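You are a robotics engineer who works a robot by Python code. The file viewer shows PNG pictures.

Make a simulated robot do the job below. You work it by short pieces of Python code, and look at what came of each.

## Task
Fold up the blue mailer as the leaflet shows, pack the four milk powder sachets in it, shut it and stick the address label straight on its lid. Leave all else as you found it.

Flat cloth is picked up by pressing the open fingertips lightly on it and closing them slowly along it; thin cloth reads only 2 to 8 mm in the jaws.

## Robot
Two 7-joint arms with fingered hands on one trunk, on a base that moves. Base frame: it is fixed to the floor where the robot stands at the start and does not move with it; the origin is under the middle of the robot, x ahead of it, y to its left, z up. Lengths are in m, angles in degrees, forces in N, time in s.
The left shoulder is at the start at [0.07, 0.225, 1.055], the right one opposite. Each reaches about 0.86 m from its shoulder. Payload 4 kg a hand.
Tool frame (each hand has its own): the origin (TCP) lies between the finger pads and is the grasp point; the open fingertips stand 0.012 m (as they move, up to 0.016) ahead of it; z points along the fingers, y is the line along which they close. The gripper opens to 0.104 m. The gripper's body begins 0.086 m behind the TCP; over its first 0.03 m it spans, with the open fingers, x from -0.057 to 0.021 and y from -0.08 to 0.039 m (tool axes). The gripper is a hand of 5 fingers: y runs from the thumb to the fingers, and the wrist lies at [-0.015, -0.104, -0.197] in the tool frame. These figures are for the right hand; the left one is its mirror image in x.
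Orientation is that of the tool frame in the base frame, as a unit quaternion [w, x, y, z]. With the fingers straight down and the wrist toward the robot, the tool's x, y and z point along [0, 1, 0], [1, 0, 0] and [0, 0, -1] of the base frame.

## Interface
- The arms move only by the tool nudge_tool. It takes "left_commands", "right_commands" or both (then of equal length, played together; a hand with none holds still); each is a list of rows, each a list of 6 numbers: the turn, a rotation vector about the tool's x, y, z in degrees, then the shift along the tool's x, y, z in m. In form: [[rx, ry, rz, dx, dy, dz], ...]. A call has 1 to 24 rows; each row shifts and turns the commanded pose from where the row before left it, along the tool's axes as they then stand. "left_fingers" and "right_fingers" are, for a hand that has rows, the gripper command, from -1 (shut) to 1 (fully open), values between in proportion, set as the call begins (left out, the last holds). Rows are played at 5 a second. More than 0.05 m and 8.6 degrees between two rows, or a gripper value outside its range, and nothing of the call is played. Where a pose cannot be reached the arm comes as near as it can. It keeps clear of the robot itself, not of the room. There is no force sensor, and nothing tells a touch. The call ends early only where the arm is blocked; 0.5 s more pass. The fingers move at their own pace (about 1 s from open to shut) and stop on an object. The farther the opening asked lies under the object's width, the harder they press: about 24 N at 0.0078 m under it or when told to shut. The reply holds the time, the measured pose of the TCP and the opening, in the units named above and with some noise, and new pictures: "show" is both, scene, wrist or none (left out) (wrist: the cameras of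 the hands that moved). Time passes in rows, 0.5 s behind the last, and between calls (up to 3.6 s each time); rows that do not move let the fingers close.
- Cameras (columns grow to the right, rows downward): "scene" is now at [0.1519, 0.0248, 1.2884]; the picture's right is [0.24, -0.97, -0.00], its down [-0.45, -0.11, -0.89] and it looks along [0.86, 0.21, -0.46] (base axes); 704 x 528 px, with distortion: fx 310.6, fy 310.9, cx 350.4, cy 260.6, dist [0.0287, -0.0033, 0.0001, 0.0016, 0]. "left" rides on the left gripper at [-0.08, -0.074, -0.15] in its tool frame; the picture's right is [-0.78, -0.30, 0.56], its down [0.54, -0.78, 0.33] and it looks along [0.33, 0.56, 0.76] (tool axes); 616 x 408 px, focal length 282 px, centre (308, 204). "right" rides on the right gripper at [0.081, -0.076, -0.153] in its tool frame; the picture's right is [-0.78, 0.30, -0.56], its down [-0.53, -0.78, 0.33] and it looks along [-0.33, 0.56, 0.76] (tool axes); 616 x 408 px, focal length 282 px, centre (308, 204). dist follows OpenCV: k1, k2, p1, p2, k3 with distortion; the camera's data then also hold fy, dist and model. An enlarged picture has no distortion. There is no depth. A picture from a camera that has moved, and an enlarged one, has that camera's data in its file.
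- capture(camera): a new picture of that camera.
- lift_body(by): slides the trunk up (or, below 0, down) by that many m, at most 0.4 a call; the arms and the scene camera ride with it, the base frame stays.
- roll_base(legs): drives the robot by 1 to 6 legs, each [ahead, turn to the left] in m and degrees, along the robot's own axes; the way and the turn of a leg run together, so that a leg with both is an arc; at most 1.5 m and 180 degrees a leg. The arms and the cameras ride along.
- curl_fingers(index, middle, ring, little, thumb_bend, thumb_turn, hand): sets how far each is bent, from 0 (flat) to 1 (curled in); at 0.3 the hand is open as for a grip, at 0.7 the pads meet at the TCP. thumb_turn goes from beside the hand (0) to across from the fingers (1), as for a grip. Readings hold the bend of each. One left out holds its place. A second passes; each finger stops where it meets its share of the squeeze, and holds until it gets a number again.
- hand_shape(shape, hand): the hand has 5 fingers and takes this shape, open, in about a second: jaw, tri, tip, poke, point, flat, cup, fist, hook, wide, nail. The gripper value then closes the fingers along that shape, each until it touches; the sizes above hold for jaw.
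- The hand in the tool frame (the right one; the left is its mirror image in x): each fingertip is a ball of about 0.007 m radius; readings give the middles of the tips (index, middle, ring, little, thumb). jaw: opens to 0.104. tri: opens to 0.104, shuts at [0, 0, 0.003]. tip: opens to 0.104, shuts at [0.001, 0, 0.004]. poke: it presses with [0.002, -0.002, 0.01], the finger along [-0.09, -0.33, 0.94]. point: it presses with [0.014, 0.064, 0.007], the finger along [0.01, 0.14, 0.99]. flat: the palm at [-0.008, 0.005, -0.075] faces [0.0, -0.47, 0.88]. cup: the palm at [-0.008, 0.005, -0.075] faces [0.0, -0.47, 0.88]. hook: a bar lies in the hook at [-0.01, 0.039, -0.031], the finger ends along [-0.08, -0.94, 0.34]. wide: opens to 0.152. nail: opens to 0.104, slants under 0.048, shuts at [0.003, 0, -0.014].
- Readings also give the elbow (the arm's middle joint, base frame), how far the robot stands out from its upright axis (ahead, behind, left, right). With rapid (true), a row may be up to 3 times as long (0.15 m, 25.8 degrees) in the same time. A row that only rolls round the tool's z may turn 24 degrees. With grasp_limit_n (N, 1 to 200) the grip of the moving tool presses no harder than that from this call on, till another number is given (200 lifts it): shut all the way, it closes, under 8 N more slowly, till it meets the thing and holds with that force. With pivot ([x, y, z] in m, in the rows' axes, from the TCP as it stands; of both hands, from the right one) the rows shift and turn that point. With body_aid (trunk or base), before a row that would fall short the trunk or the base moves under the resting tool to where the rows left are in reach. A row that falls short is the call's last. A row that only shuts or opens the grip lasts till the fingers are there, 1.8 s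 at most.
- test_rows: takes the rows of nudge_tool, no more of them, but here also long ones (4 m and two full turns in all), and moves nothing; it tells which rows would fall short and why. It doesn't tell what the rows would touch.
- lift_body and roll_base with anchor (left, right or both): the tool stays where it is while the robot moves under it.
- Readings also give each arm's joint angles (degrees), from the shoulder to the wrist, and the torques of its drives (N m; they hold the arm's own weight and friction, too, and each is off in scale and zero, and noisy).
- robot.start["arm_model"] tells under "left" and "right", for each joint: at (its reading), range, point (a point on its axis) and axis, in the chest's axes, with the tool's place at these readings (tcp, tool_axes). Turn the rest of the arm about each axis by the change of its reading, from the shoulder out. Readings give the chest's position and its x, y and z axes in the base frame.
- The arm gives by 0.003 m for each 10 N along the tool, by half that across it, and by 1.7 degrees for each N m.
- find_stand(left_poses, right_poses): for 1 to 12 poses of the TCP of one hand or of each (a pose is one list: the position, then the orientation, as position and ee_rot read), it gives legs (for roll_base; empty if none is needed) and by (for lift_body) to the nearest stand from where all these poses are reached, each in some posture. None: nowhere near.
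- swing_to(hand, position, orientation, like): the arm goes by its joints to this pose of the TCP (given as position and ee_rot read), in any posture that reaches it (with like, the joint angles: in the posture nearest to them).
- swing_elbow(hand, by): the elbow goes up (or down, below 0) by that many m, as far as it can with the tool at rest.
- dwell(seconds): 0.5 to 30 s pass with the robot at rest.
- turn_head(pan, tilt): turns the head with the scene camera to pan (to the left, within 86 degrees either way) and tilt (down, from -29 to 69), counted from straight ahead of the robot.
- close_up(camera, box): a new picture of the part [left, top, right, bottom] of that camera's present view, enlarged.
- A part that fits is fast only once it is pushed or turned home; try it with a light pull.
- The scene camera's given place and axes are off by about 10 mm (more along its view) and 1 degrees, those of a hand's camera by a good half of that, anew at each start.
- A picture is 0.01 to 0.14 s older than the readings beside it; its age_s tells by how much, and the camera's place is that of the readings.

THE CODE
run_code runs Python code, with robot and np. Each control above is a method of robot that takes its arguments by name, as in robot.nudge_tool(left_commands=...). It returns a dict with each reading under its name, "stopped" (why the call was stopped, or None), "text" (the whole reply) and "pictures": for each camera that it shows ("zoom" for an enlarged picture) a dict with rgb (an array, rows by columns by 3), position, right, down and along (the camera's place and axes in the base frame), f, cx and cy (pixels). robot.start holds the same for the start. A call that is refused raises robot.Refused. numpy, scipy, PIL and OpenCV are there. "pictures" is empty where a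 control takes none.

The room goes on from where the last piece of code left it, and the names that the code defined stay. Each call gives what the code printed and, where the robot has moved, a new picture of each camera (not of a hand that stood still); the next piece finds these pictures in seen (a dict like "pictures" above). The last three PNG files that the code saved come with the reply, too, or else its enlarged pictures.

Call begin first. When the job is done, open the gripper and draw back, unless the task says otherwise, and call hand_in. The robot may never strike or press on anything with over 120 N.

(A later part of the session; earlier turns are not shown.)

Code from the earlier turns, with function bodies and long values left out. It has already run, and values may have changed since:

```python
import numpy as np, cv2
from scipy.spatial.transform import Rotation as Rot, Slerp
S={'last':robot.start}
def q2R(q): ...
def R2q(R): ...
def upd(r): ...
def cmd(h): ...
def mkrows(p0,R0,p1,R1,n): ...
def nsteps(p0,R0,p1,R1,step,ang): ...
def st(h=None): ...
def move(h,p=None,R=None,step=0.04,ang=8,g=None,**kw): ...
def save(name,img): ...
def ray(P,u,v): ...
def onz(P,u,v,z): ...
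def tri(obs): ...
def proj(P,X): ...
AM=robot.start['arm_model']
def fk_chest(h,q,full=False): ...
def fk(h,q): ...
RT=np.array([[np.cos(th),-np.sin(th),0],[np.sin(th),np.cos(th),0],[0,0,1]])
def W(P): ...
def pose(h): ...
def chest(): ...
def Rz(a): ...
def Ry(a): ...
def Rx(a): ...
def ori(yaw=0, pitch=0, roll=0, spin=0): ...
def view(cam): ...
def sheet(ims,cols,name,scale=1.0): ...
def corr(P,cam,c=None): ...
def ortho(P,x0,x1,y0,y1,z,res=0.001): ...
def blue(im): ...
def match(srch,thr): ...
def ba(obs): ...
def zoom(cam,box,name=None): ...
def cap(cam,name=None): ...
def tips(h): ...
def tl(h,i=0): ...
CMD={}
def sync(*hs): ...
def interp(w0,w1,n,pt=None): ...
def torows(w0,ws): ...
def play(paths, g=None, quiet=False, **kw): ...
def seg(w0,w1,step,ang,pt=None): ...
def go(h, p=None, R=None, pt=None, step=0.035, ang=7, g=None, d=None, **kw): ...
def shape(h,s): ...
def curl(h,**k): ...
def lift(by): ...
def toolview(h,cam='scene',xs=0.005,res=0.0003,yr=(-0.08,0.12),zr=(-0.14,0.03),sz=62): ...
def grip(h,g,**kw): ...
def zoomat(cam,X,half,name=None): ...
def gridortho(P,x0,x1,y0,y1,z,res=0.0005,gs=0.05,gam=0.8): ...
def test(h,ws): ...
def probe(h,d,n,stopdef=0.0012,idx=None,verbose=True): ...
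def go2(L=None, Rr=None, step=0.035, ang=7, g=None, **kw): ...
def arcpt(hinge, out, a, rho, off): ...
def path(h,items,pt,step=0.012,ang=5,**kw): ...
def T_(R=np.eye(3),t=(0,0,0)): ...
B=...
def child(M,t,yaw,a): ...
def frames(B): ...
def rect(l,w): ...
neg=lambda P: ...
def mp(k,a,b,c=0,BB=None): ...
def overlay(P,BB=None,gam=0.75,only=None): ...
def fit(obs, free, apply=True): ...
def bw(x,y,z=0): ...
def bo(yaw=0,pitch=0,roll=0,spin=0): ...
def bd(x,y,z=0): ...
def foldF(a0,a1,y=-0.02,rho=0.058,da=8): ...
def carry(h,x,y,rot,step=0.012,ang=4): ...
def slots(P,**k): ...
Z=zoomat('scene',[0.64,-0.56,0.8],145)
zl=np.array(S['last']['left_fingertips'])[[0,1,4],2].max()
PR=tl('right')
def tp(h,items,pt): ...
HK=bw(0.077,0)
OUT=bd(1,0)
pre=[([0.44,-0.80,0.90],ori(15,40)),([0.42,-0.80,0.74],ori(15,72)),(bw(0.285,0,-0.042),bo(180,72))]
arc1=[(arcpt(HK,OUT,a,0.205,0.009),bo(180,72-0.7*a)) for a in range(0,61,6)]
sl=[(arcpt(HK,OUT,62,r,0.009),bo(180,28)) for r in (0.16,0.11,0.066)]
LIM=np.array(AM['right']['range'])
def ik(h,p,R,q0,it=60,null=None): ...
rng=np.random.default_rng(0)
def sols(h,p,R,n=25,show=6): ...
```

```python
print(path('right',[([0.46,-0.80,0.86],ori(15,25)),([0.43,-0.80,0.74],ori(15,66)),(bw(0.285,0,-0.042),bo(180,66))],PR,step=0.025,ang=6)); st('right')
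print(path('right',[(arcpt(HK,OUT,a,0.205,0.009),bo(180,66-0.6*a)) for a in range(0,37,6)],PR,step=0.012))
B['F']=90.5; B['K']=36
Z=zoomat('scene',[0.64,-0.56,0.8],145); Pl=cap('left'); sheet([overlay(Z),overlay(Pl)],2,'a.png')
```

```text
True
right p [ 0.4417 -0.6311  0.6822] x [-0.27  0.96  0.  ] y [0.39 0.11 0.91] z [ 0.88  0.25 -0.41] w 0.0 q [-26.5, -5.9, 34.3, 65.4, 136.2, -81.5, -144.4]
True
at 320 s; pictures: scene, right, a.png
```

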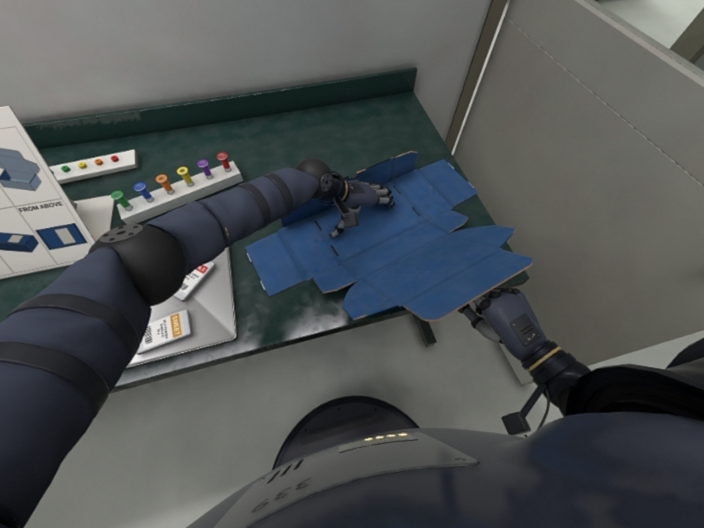

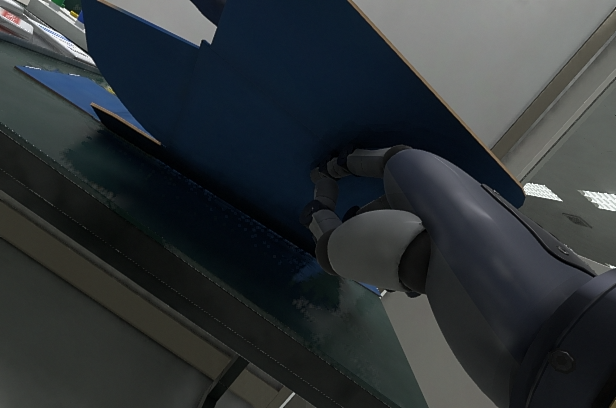

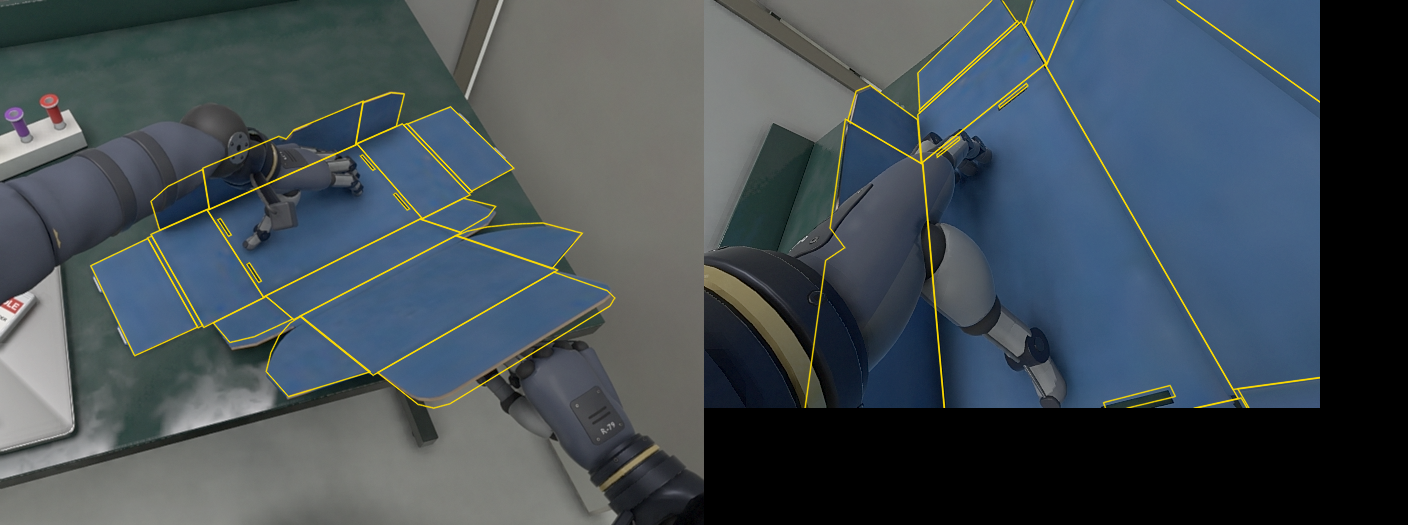

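```python
it=[(arcpt(HK,OUT,a,r,0.009),bo(180,p)) for a,r,p in [(40,0.17,42),(44,0.13,40),(47,0.095,38),(50,0.066,36),(58,0.064,34),(66,0.064,32),(72,0.064,30),(78,0.064,28)]]
print(path('right',it,PR,step=0.01))
B['K']=78
Z=zoomat('scene',[0.66,-0.56,0.85],135); Pl=cap('left'); ims=[overlay(Z),overlay(Pl)]
path('right',[(arcpt(HK,OUT,a,0.064,0.009),bo(180,p)) for a,p in [(66,32),(56,35),(48,37)]],PR,step=0.012)
Z=zoomat('scene',[0.66,-0.56,0.85],135); Pl=cap('left'); B['K']=48; ims+=[overlay(Z),overlay(Pl)]
sheet(ims,2,'a.png')
```

```text
True
at 326 s; pictures: scene, right, a.png
```

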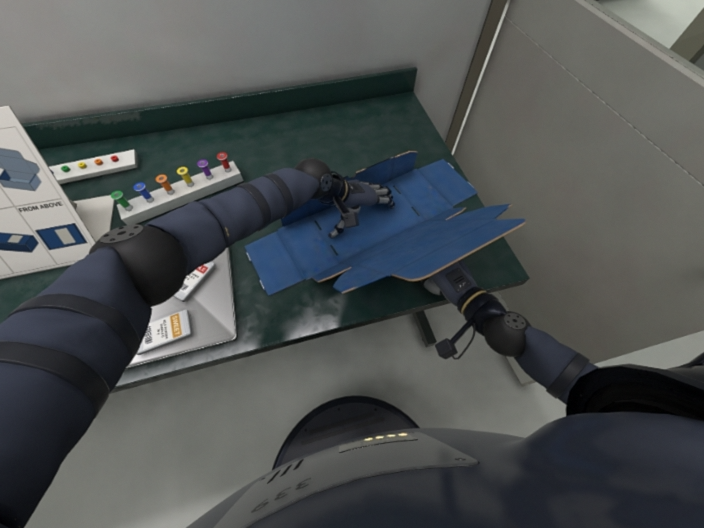

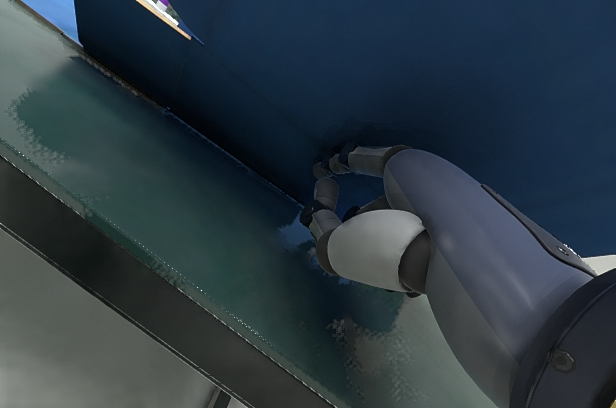

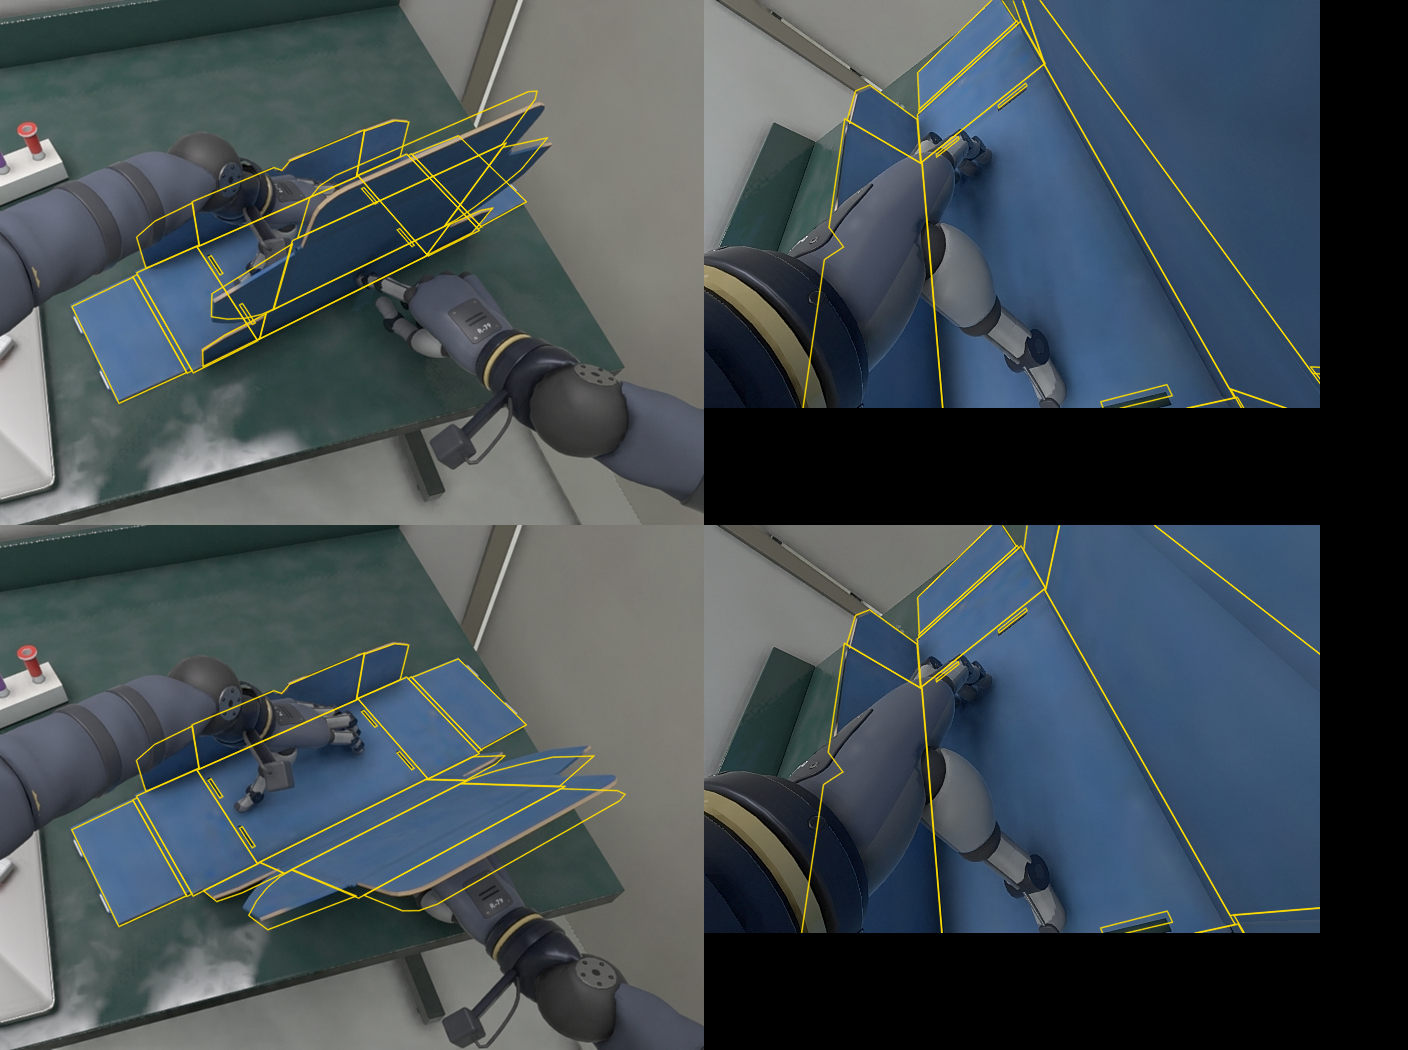

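```python
go('left',d=[0,0,0.04]); shape('left','jaw'); grip('left',0.3); go('left',bw(0.0,-0.12,0.07),bo(105)); go('left',bw(0.0,-0.248,0.04),bo(135)); print(S['last']['left_fingertips'])
go('left',bw(0.0,-0.248,0.006),step=0.01,quiet=True); print(tips('left'),CMD['left'][0]-pose('left')[0])
HK=bw(0.077,-0.065)
print(path('right',[(arcpt(HK,OUT,a,0.064,0.009),bo(180,p)) for a,p in [(46,37),(56,35),(66,32),(76,30),(86,28),(96,27),(105,26)]],PR,step=0.01))
B['K']=105
Z=zoomat('scene',[0.68,-0.52,0.85],135); Pl=cap('left'); sheet([overlay(Z),overlay(Pl)],2,'a.png')
```

```text
[[-0.0069, 0.0406, 0.0041], [0.0107, 0.0417, 0.0041], [0.0286, 0.0409, -0.0002], [0.0436, 0.0432, -0.0131], [0.0008, -0.0425, 0.0031]]
[[ 0.7051 -0.3253  0.7904]
 [ 0.7138 -0.31    0.7922]
 [ 0.723  -0.2947  0.7947]
 [ 0.7324 -0.2827  0.8076]
 [ 0.6361 -0.2773  0.7909]] [-0.001   0.0018 -0.0062]
True
at 338 s; pictures: scene, right, left, a.png
```

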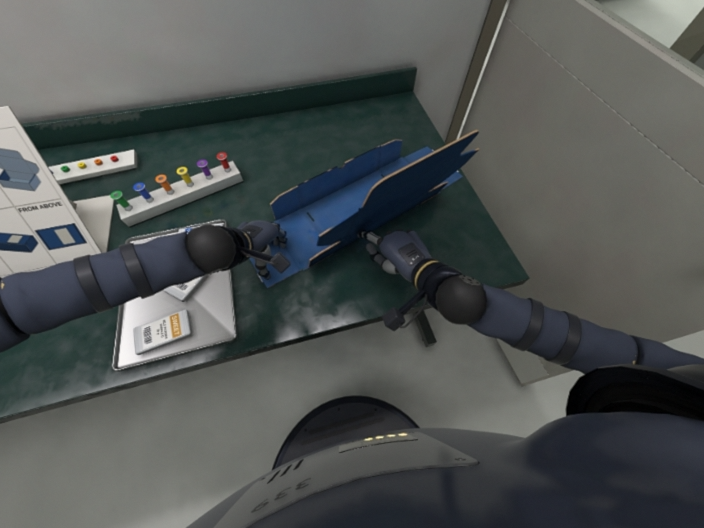

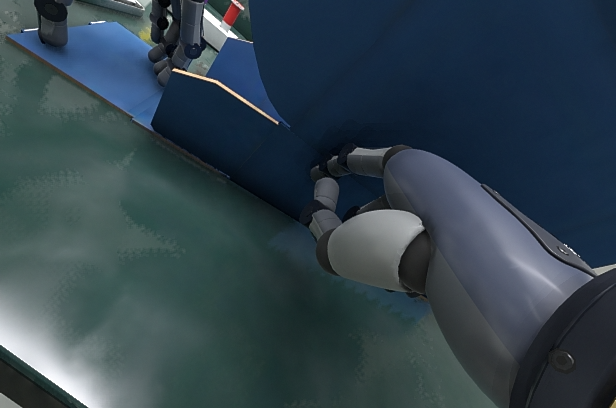

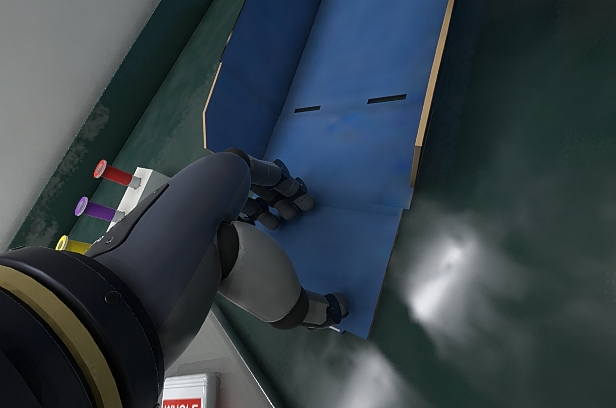

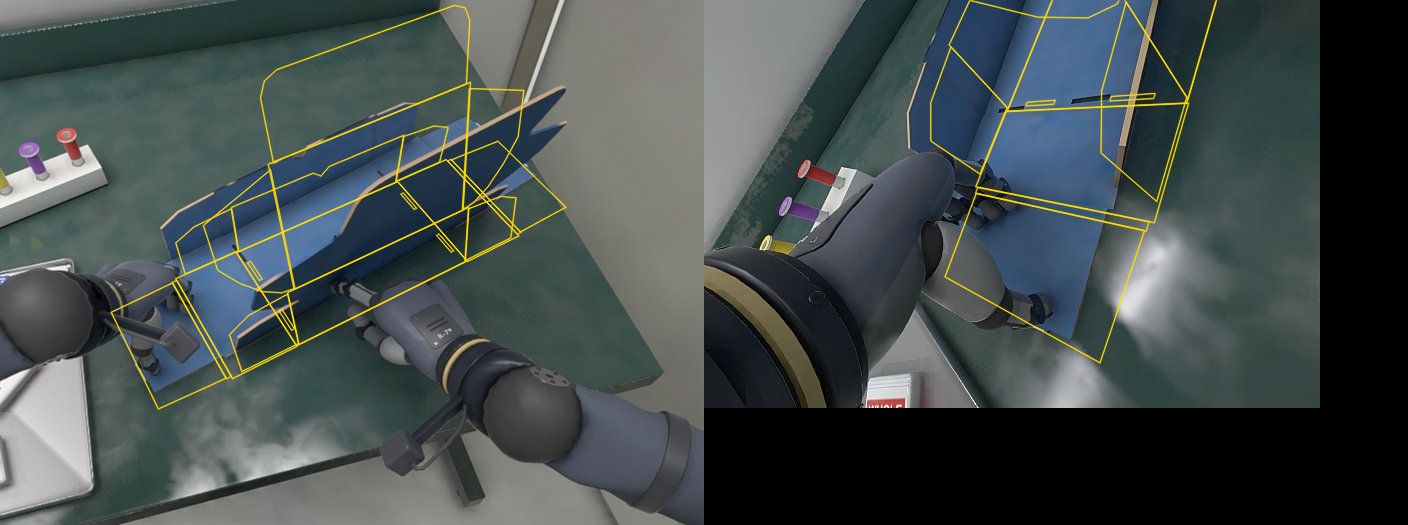

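```python
go('right',d=bd(0.04,0,-0.008),step=0.012); go('left',d=[0,0,0.05])
go('left',d=bd(0,-0.04,0.03))
shape('left','flat'); curl('left',index=0.15,middle=0.13,ring=0.15,little=0.3,thumb_bend=0.6,thumb_turn=0.3); upd(robot.dwell(seconds=0.5)); print(S['last']['left_fingertips'],S['last']['left_bend'])
Z=zoomat('scene',[0.72,-0.52,0.82],125); Pl=cap('left'); Pr=cap('right'); save('a.png',Z['rgb'])
```

```text
[[-0.0093, 0.079, -0.0088], [0.0112, 0.0863, -0.0047], [0.0305, 0.0804, -0.0088], [0.0469, 0.0552, -0.0186], [-0.0806, -0.0091, -0.0316]] [0.15, 0.13, 0.15, 0.3, 0.63, 0.28]
at 344 s; pictures: scene, right, left, a.png
```

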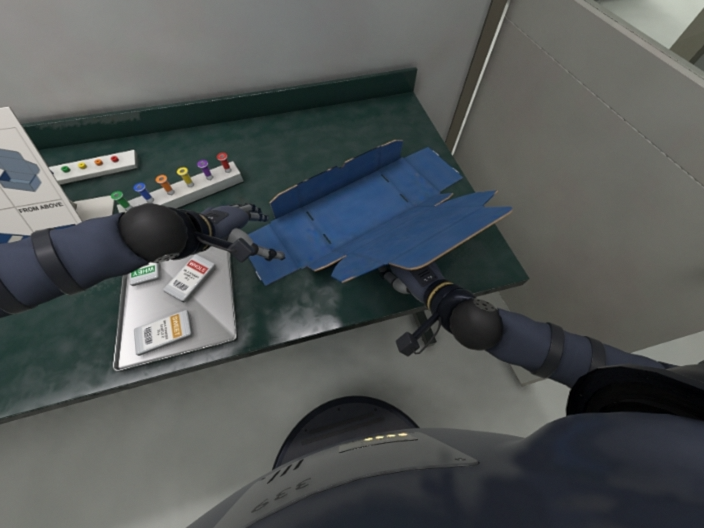

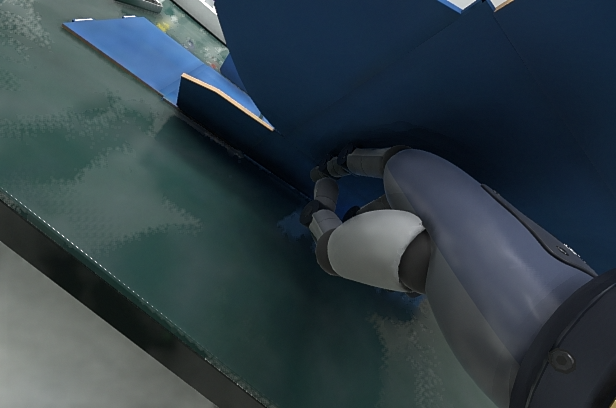

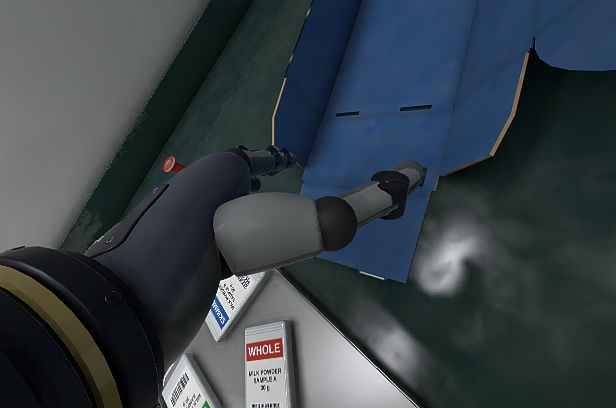

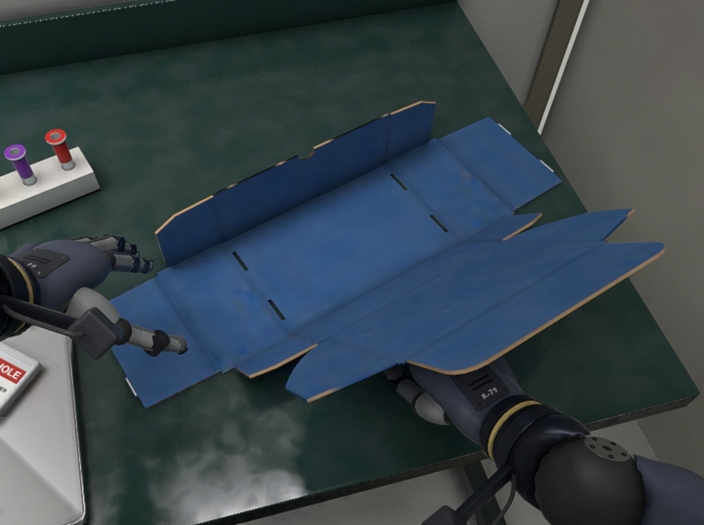

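```python
fit(slots(Z,RF=(240,260),RB=(276,309),LF=(399,181),LB=(438,222))+[(Z,'iR',0.079,0.071,146,408),(Z,'iL',0.079,-0.071,561,181),(Z,'iL',0.079,0.071,489,117)],['x','y','rot'])
B['K']=52; fit([(Z,'eKR',0.072,0.062,250,377),(Z,'eKL',0.072,-0.062,541,214),(Z,'wR',0.072,0.116,308,401),(Z,'wL',0.072,-0.116,633,210)],['K','lid'])
shape('left','point'); curl('left',index=0.15,middle=0.13,ring=0.15); upd(robot.dwell(seconds=0.5)); print(S['last']['left_fingertips'])
ML=tl('left',1); R=bo(98,10); print(np.array(S['last']['left_fingertips'])@R.T)
go('left',bw(-0.028,-0.21,0.06),R,pt=ML); go('left',bw(-0.028,-0.10,0.03),R,pt=ML,step=0.02); go('left',bw(-0.028,-0.10,-0.002),R,pt=ML,step=0.01,quiet=True); print(tips('left'),S['last']['left_joint torques'])
Z=zoomat('scene',[0.74,-0.45,0.82],85); save('a.png',overlay(Z))
```

```text
{'x': 0.7818, 'y': -0.5229, 'rot': -161.4251} res mm [ 0.2  0.2  0.5 -0.2 -0.9  0.7  0.4  1.2 -0.3 -0.8  1.1  0.  -1.  -1.1]
{'K': 45.1433, 'lid': 1.2328} res mm [-0.5 -0.3  0.6  0.3 -0.3 -0.3 -0.1  0.4]
[[-0.0093, 0.0768, -0.0065], [0.0104, 0.0162, -0.013], [0.0276, 0.0106, -0.0199], [0.0367, -0.0101, -0.065], [-0.0178, 0.0309, -0.0259]]
[[ 0.025  -0.0708  0.0197]
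 [ 0.0154 -0.0076  0.0156]
 [ 0.0278  0.0061  0.0214]
 [ 0.0233  0.0354  0.0623]
 [-0.0043 -0.0312  0.0309]]
[[ 0.7855 -0.4847  0.7874]
 [ 0.8085 -0.4851  0.7869]
 [ 0.8201 -0.4673  0.7879]
 [ 0.7829 -0.3767  0.826 ]
 [ 0.7545 -0.4428  0.7971]] [9.67, -1.42, 5.55, 0.84, 0.11, 0.28, 0.1]
at 351 s; pictures: scene, left, a.png
```

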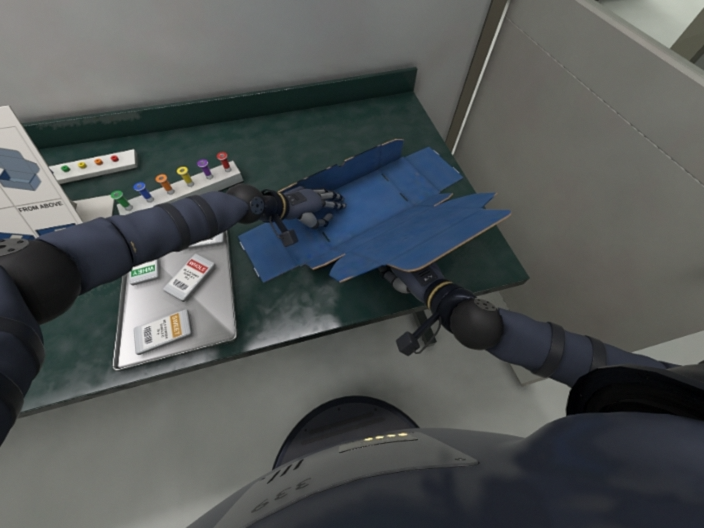

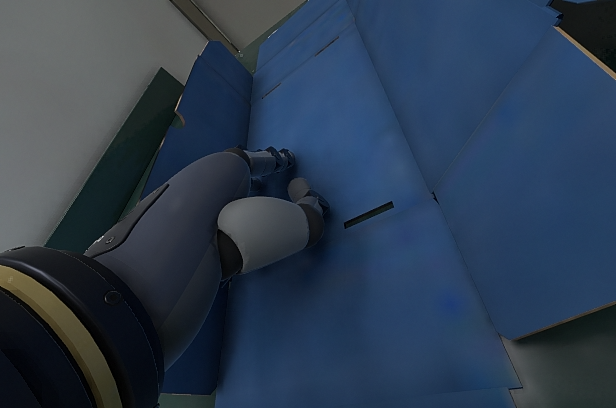

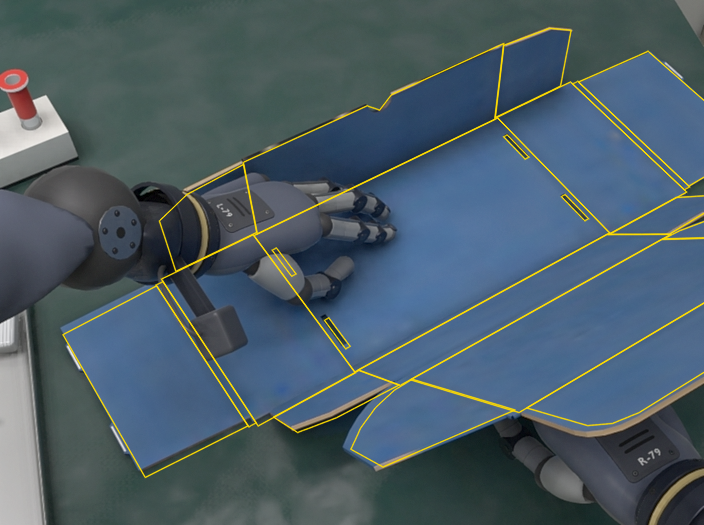

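```python
def settle(h):
    a=np.array(S['last'][h+'_fingertips'])
    for i in range(8):
        upd(robot.dwell(seconds=0.6)); b=np.array(S['last'][h+'_fingertips'])
        if abs(a-b).max()<0.0012: break
        a=b
def shape(h,s): upd(robot.hand_shape(shape=s,hand=h)); settle(h)
def curl(h,**k): upd(robot.curl_fingers(hand=h,**k)); settle(h)
go('left',d=[0,0,0.025]); settle('left'); print(S['last']['left_fingertips'])
ML=tl('left',1); R=bo(98,8); print(np.array(S['last']['left_fingertips'])@R.T)
go('left',bw(-0.03,-0.10,0.03),R,pt=ML,step=0.02); go('left',bw(-0.03,-0.10,-0.004),R,pt=ML,step=0.01,quiet=True); print(tips('left'),S['last']['left_joint torques'])
Z=zoomat('scene',[0.76,-0.5,0.82],110); save('a.png',overlay(Z))
```

```text
[[-0.0087, 0.0795, -0.008], [0.0108, 0.0884, -0.0055], [0.03, 0.0796, -0.0088], [0.0373, -0.0093, -0.0643], [-0.0184, 0.0312, -0.0273]]
[[ 0.0269 -0.0733  0.019 ]
 [ 0.0485 -0.0728  0.0177]
 [ 0.0615 -0.056   0.0198]
 [ 0.0252  0.0329  0.0624]
 [-0.0043 -0.0325  0.0314]]
[[ 0.7564 -0.4213  0.7883]
 [ 0.7795 -0.4214  0.7868]
 [ 0.7916 -0.4036  0.7878]
 [ 0.7544 -0.3136  0.8272]
 [ 0.7264 -0.3793  0.7965]] [7.2, -0.11, 3.21, 0.18, -0.02, -0.51, 0.11]
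at 357 s; pictures: scene, left, a.png
```

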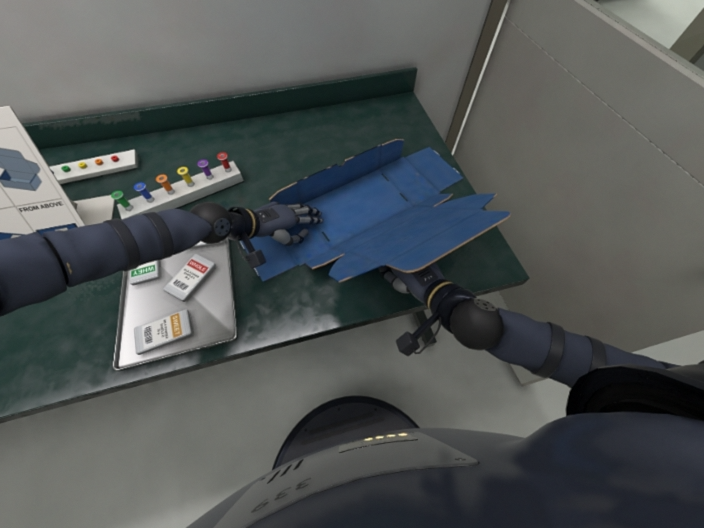

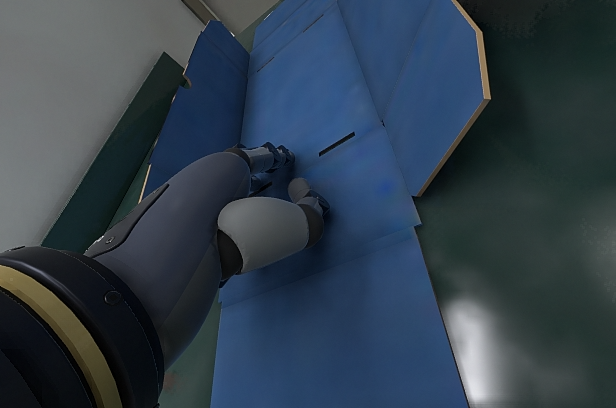

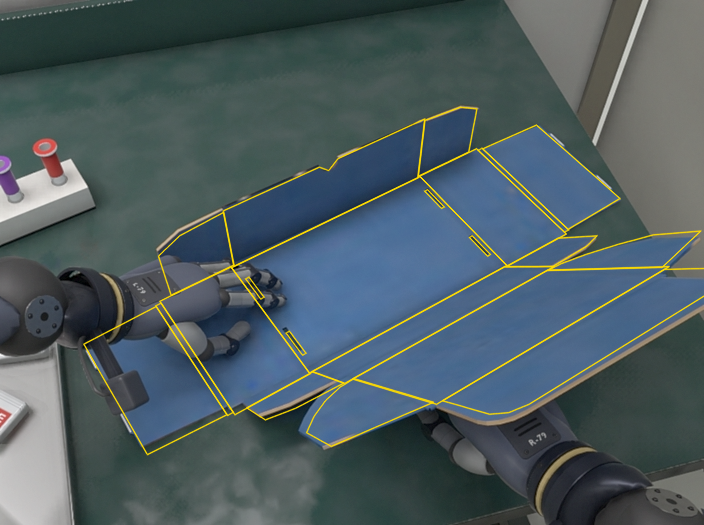

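```python
B['x']+=0.002;B['y']+=0.002
HK=bw(0.077,-0.085); OUT=bd(1,0)
print(path('right',[(arcpt(HK,OUT,a,0.066,0.009),bo(180,p)) for a,p in [(43,37),(54,35),(66,32),(76,30),(86,28),(98,27),(110,26)]],PR,step=0.01))
B['K']=110
Z=zoomat('scene',[0.72,-0.5,0.85],125); Pl=cap('left'); sheet([overlay(Z),overlay(Pl)],2,'a.png')
```

```text
True
at 361 s; pictures: scene, right, a.png
```

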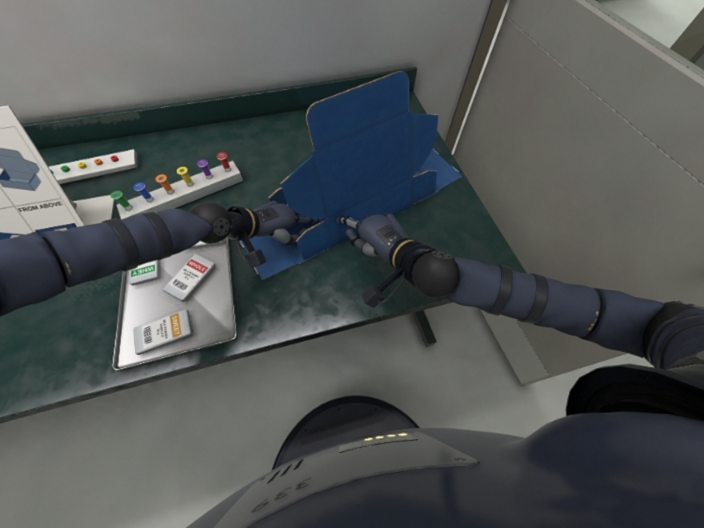

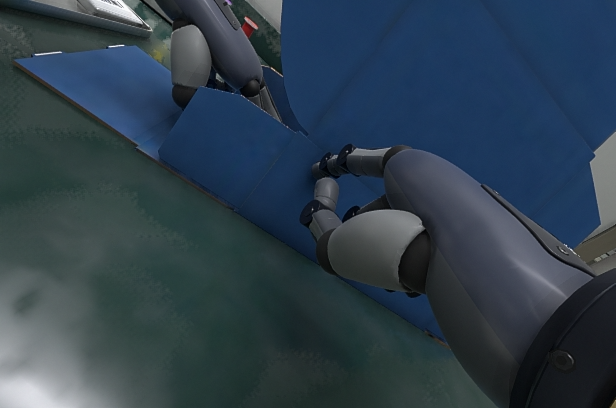

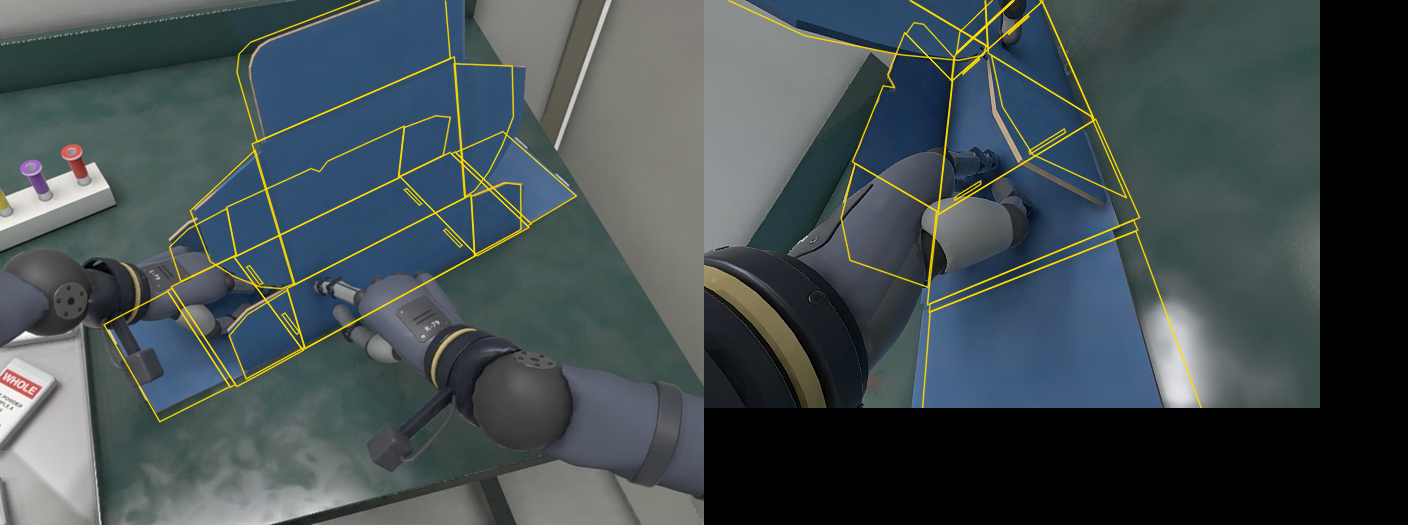

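```python
B['x']+=0.004;B['y']+=0.001
HK=bw(0.077,-0.085)
print(path('right',[(arcpt(HK,OUT,a,0.066,0.009),bo(180,p)) for a,p in [(116,25),(123,24),(130,22),(136,20)]],PR,step=0.008)); robot.dwell(seconds=1.5)
B['K']=136
Z=zoomat('scene',[0.72,-0.5,0.85],125); Pl=cap('left'); ims=[overlay(Z),overlay(Pl)]
print(path('right',[(arcpt(HK,OUT,a,0.066,0.009),bo(180,p)) for a,p in [(120,24),(105,26),(90,28),(70,30)]],PR,step=0.012)); robot.dwell(seconds=1.5)
B['K']=90
Z=zoomat('scene',[0.72,-0.5,0.85],125); Pl=cap('left'); ims+=[overlay(Z),overlay(Pl)]; sheet(ims,2,'a.png')
```

```text
!!  ['right hand out of reach, approached as far as the arm can: row 7 (row 7: joint 5 at its end (1 is at the shoulder); short by 0.005 m and 2.0 degrees)']
False
True
at 368 s; pictures: scene, right, a.png
```

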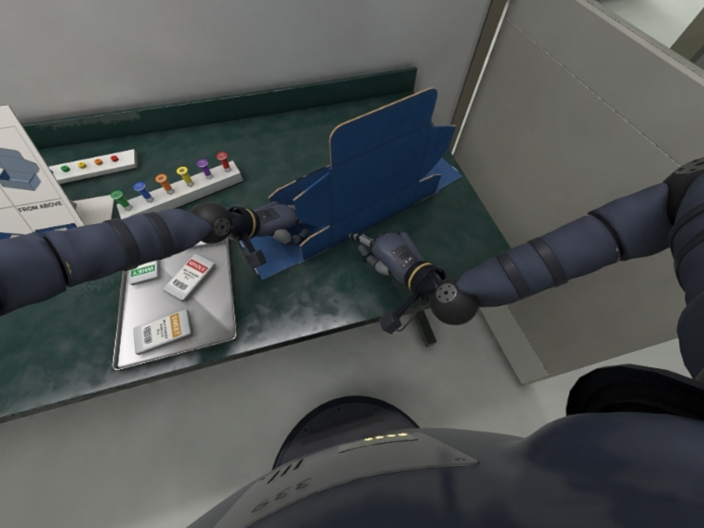

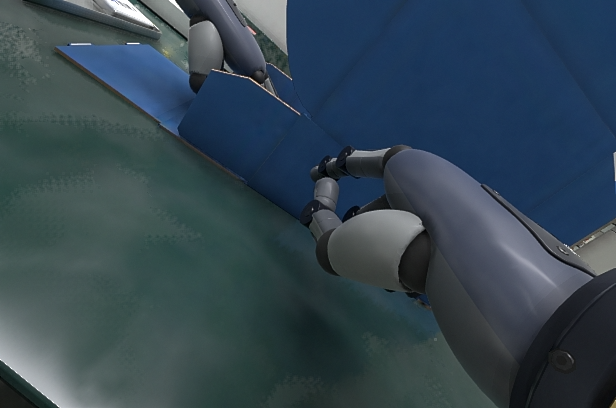

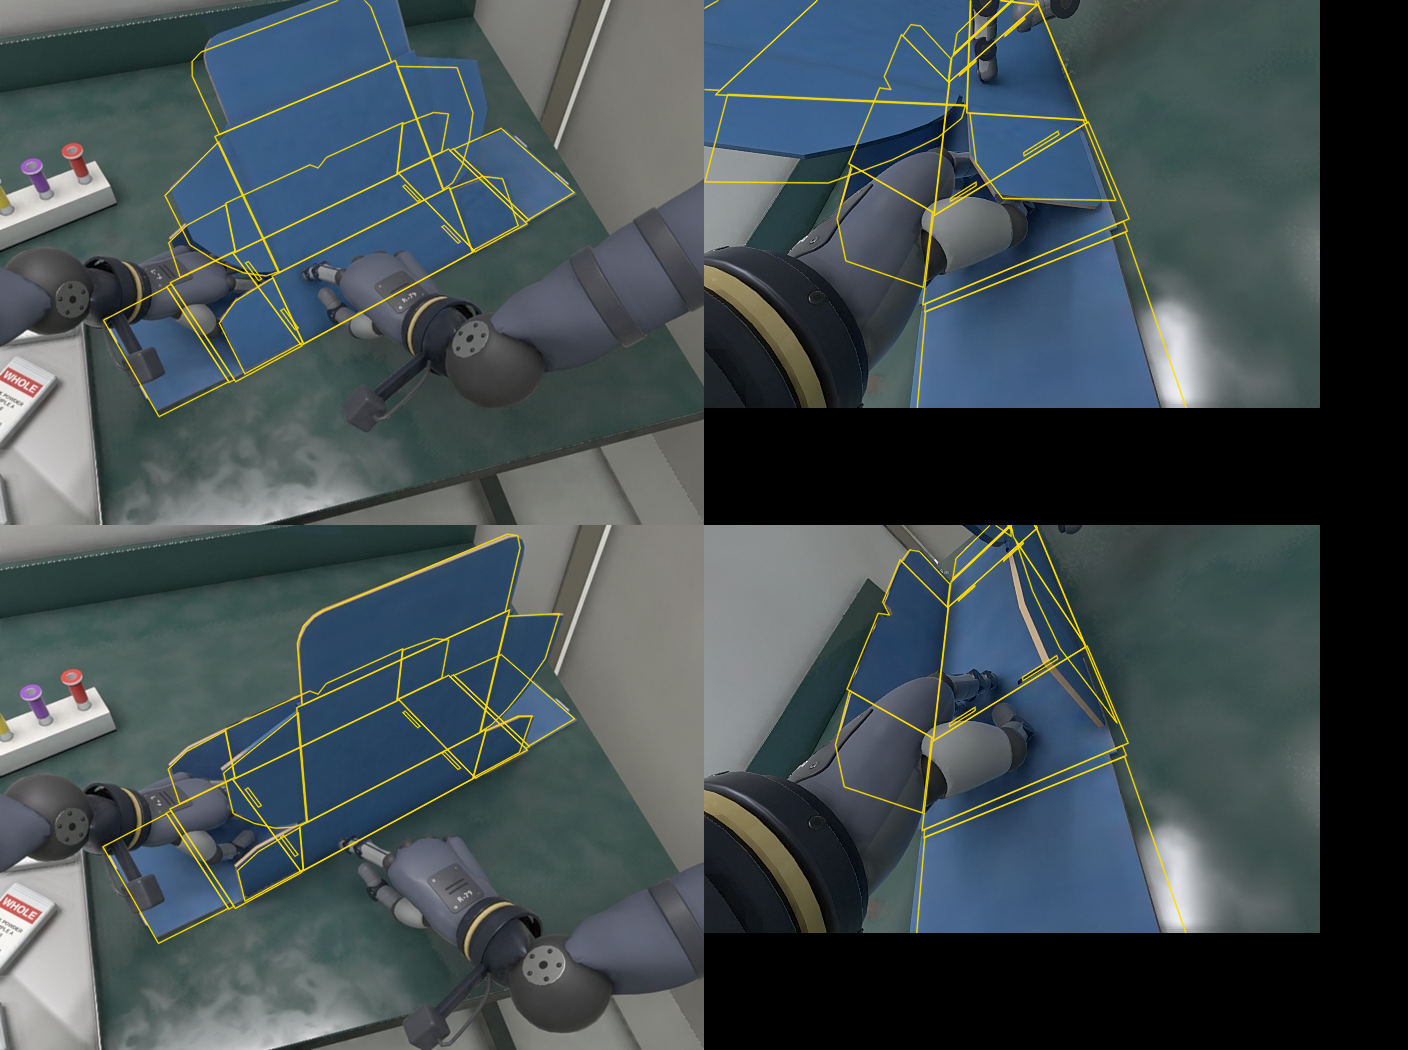

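```python
st(); print(RT.T@S['last']['right_elbow'],S['last']['stands out'])
p,R=pose('right'); o=sols('right',p,R)
upd(robot.dwell(seconds=10))
Z=zoomat('scene',[0.72,-0.5,0.85],125); Pl=cap('left'); sheet([overlay(Z),Z['rgb']],2,'a.png')
```

```text
left p [ 0.7304 -0.3496  0.7667] x [0.9  0.45 0.01] y [ 0.44 -0.88  0.17] z [ 0.08 -0.15 -0.98] w 0.0373 q [68.4, 26.5, -106.3, 75.6, 96.8, -15.1, -26.0]
right p [ 0.6125 -0.5045  0.8095] x [-0.32  0.95  0.01] y [0.83 0.27 0.49] z [ 0.47  0.16 -0.87] w 0.0001 q [63.9, 50.6, -124.0, 120.6, 142.9, 62.9, -64.2]
[ 0.4255 -0.8364  1.1064] [0.638, 0.27, 0.432, 0.545]
  margin 24 [-18.  21. -17. 120.   3. -30.  12.] elbow [ 0.15 -0.7   0.91]
  margin 24 [-19.  20. -16. 120.   5. -30.   9.] elbow [ 0.15 -0.7   0.91]
  margin 24 [ -9.  38. -33. 120. -19. -33.  50.] elbow [ 0.21 -0.79  0.95]
  margin 24 [ -1.  46. -45. 120. -27. -37.  66.] elbow [ 0.24 -0.82  0.97]
  margin 24 [ -0.  46. -46. 120. -28. -37.  67.] elbow [ 0.24 -0.82  0.98]
  margin 24 [  7.  50. -55. 120. -31. -41.  76.] elbow [ 0.27 -0.83  0.99]
at 378 s; pictures: scene, a.png
```

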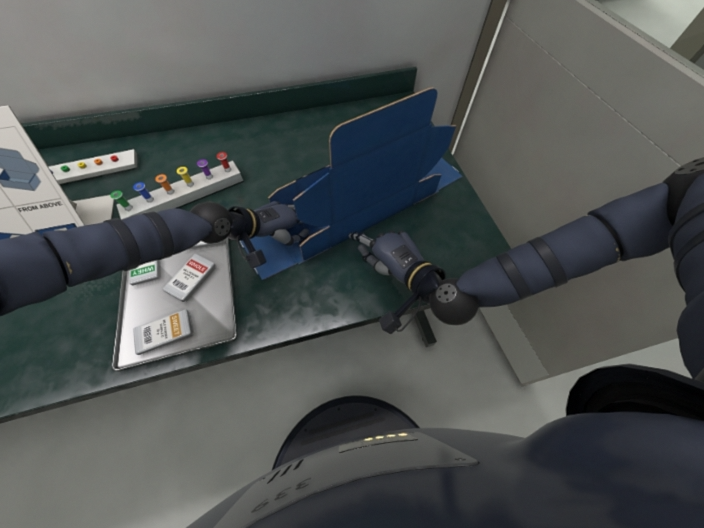

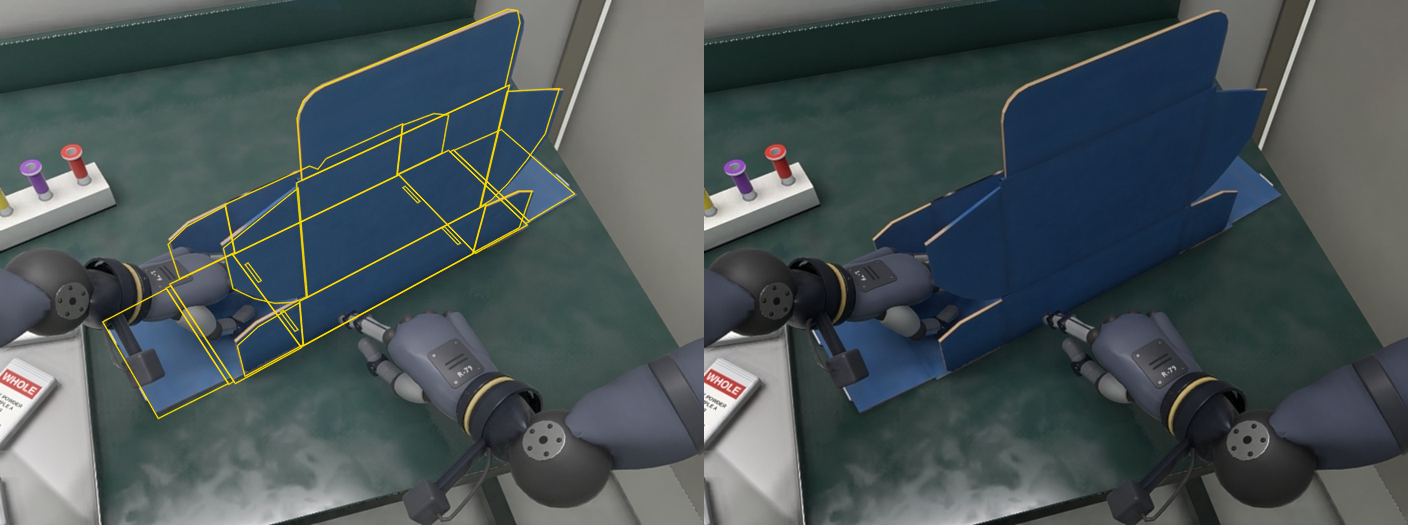

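```python
go('right',[0.48,-0.66,0.92],ori(15,20),pt=PR)
go('left',d=[0,0,0.02]); go('left',d=bd(0,-0.12,0.03)); go('left',d=[0,0,0.06])
def swing(h,p,R,like=None):
    a=dict(hand=h,position=[float(v) for v in RT@np.array(p)],orientation=R2q(RT@R))
    if like is not None: a['like']=[float(v) for v in like]
    upd(robot.swing_to(**a)); sync(h)
go('right',[0.47,-0.72,0.97],ori(15,10)); st('right')
o=sols('right',[0.52,-0.76,0.99],ori(20,5),show=5)
```

```text
!!  ['right hand out of reach, approached as far as the arm can: row 8 (row 8: joint 4 at its end (1 is at the shoulder); short by 0.034 m and 2.0 degrees)']
!!  ['right hand out of reach, approached as far as the arm can: row 1 (row 1: joint 4 at its end (1 is at the shoulder); short by 0.031 m and 4.0 degrees)']
right p [ 0.4553 -0.6687  0.8869] x [-0.26  0.96  0.01] y [0.9  0.25 0.35] z [ 0.34  0.1  -0.94] w 0.0001 q [57.9, 106.1, -123.5, 143.5, 123.0, 33.5, -63.6]
  margin 11 [  -6.   30.   46.  133.   64. -104.  -18.] elbow [ 0.22 -0.77  0.94]
  margin 11 [ 45. 117. -68. 133.  91. -21.   0.] elbow [ 0.14 -0.89  1.32]
  margin 11 [-22.  43.  46. 133.  72. -86. -11.] elbow [ 0.16 -0.82  1.  ]
  margin 11 [ 12. 128. -50. 133.  15.   2.  83.] elbow [ 0.21 -0.86  1.41]
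  margin 11 [ 10. 129. -49. 133.  59.   3.  40.] elbow [ 0.21 -0.86  1.41]
at 384 s; pictures: scene, right, left
```

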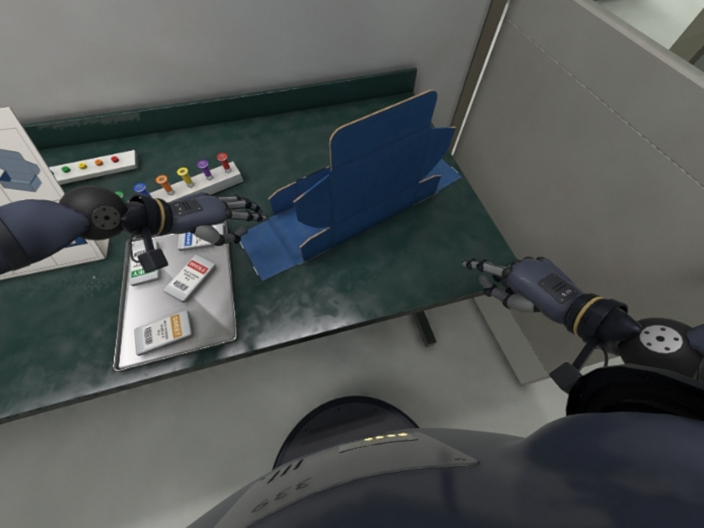

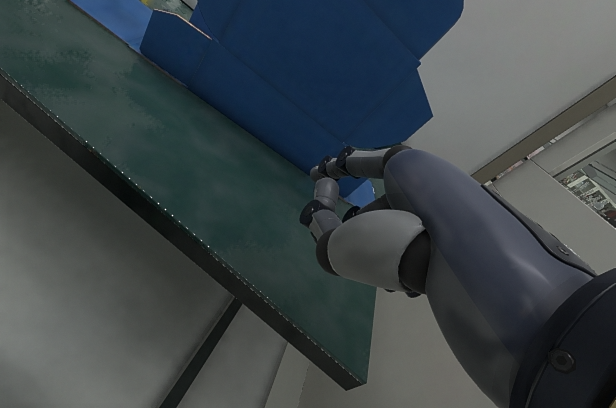

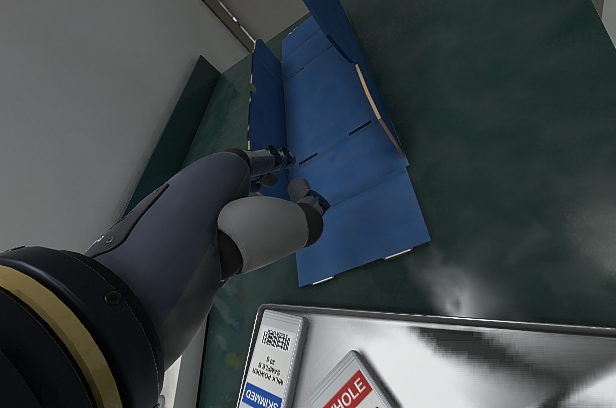

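```python
lift(0.08); st(); print(RT.T@S['last']['right_elbow'])
swing('right',[0.50,-0.72,1.02],ori(15,10),like=[-15,35,10,135,50,-70,10]); st('right'); print(chest()[0])
shape('left','poke'); PL=tl('left'); print(PL)
Z=zoomat('scene',[0.72,-0.5,0.85],115); Pl=cap('left'); sheet([overlay(Z),Z['rgb'],overlay(Pl),Pl['rgb']],2,'a.png')
```

```text
left p [ 0.6908 -0.2332  0.9464] x [ 0.89  0.45 -0.  ] y [ 0.44 -0.89  0.14] z [ 0.06 -0.12 -0.99] w 0.0373 q [80.8, 50.5, -107.4, 99.5, 99.2, -23.9, -26.3]
right p [ 0.4537 -0.6702  0.9663] x [-0.26  0.96  0.01] y [0.9  0.25 0.35] z [ 0.34  0.1  -0.94] w 0.0001 q [57.9, 106.7, -123.2, 143.9, 123.4, 33.1, -63.9]
[ 0.1648 -0.9109  1.3268]
right p [ 0.499  -0.7202  1.0211] x [-0.26  0.97 -0.  ] y [0.95 0.26 0.17] z [ 0.17  0.04 -0.98] w 0.0001 q [-41.5, 38.2, 42.1, 141.9, 61.5, -63.8, -5.4]
[ 0.1654 -0.3649  1.2957]
[-0.0017 -0.0002  0.003 ]
at 393 s; pictures: scene, right, left, a.png
```

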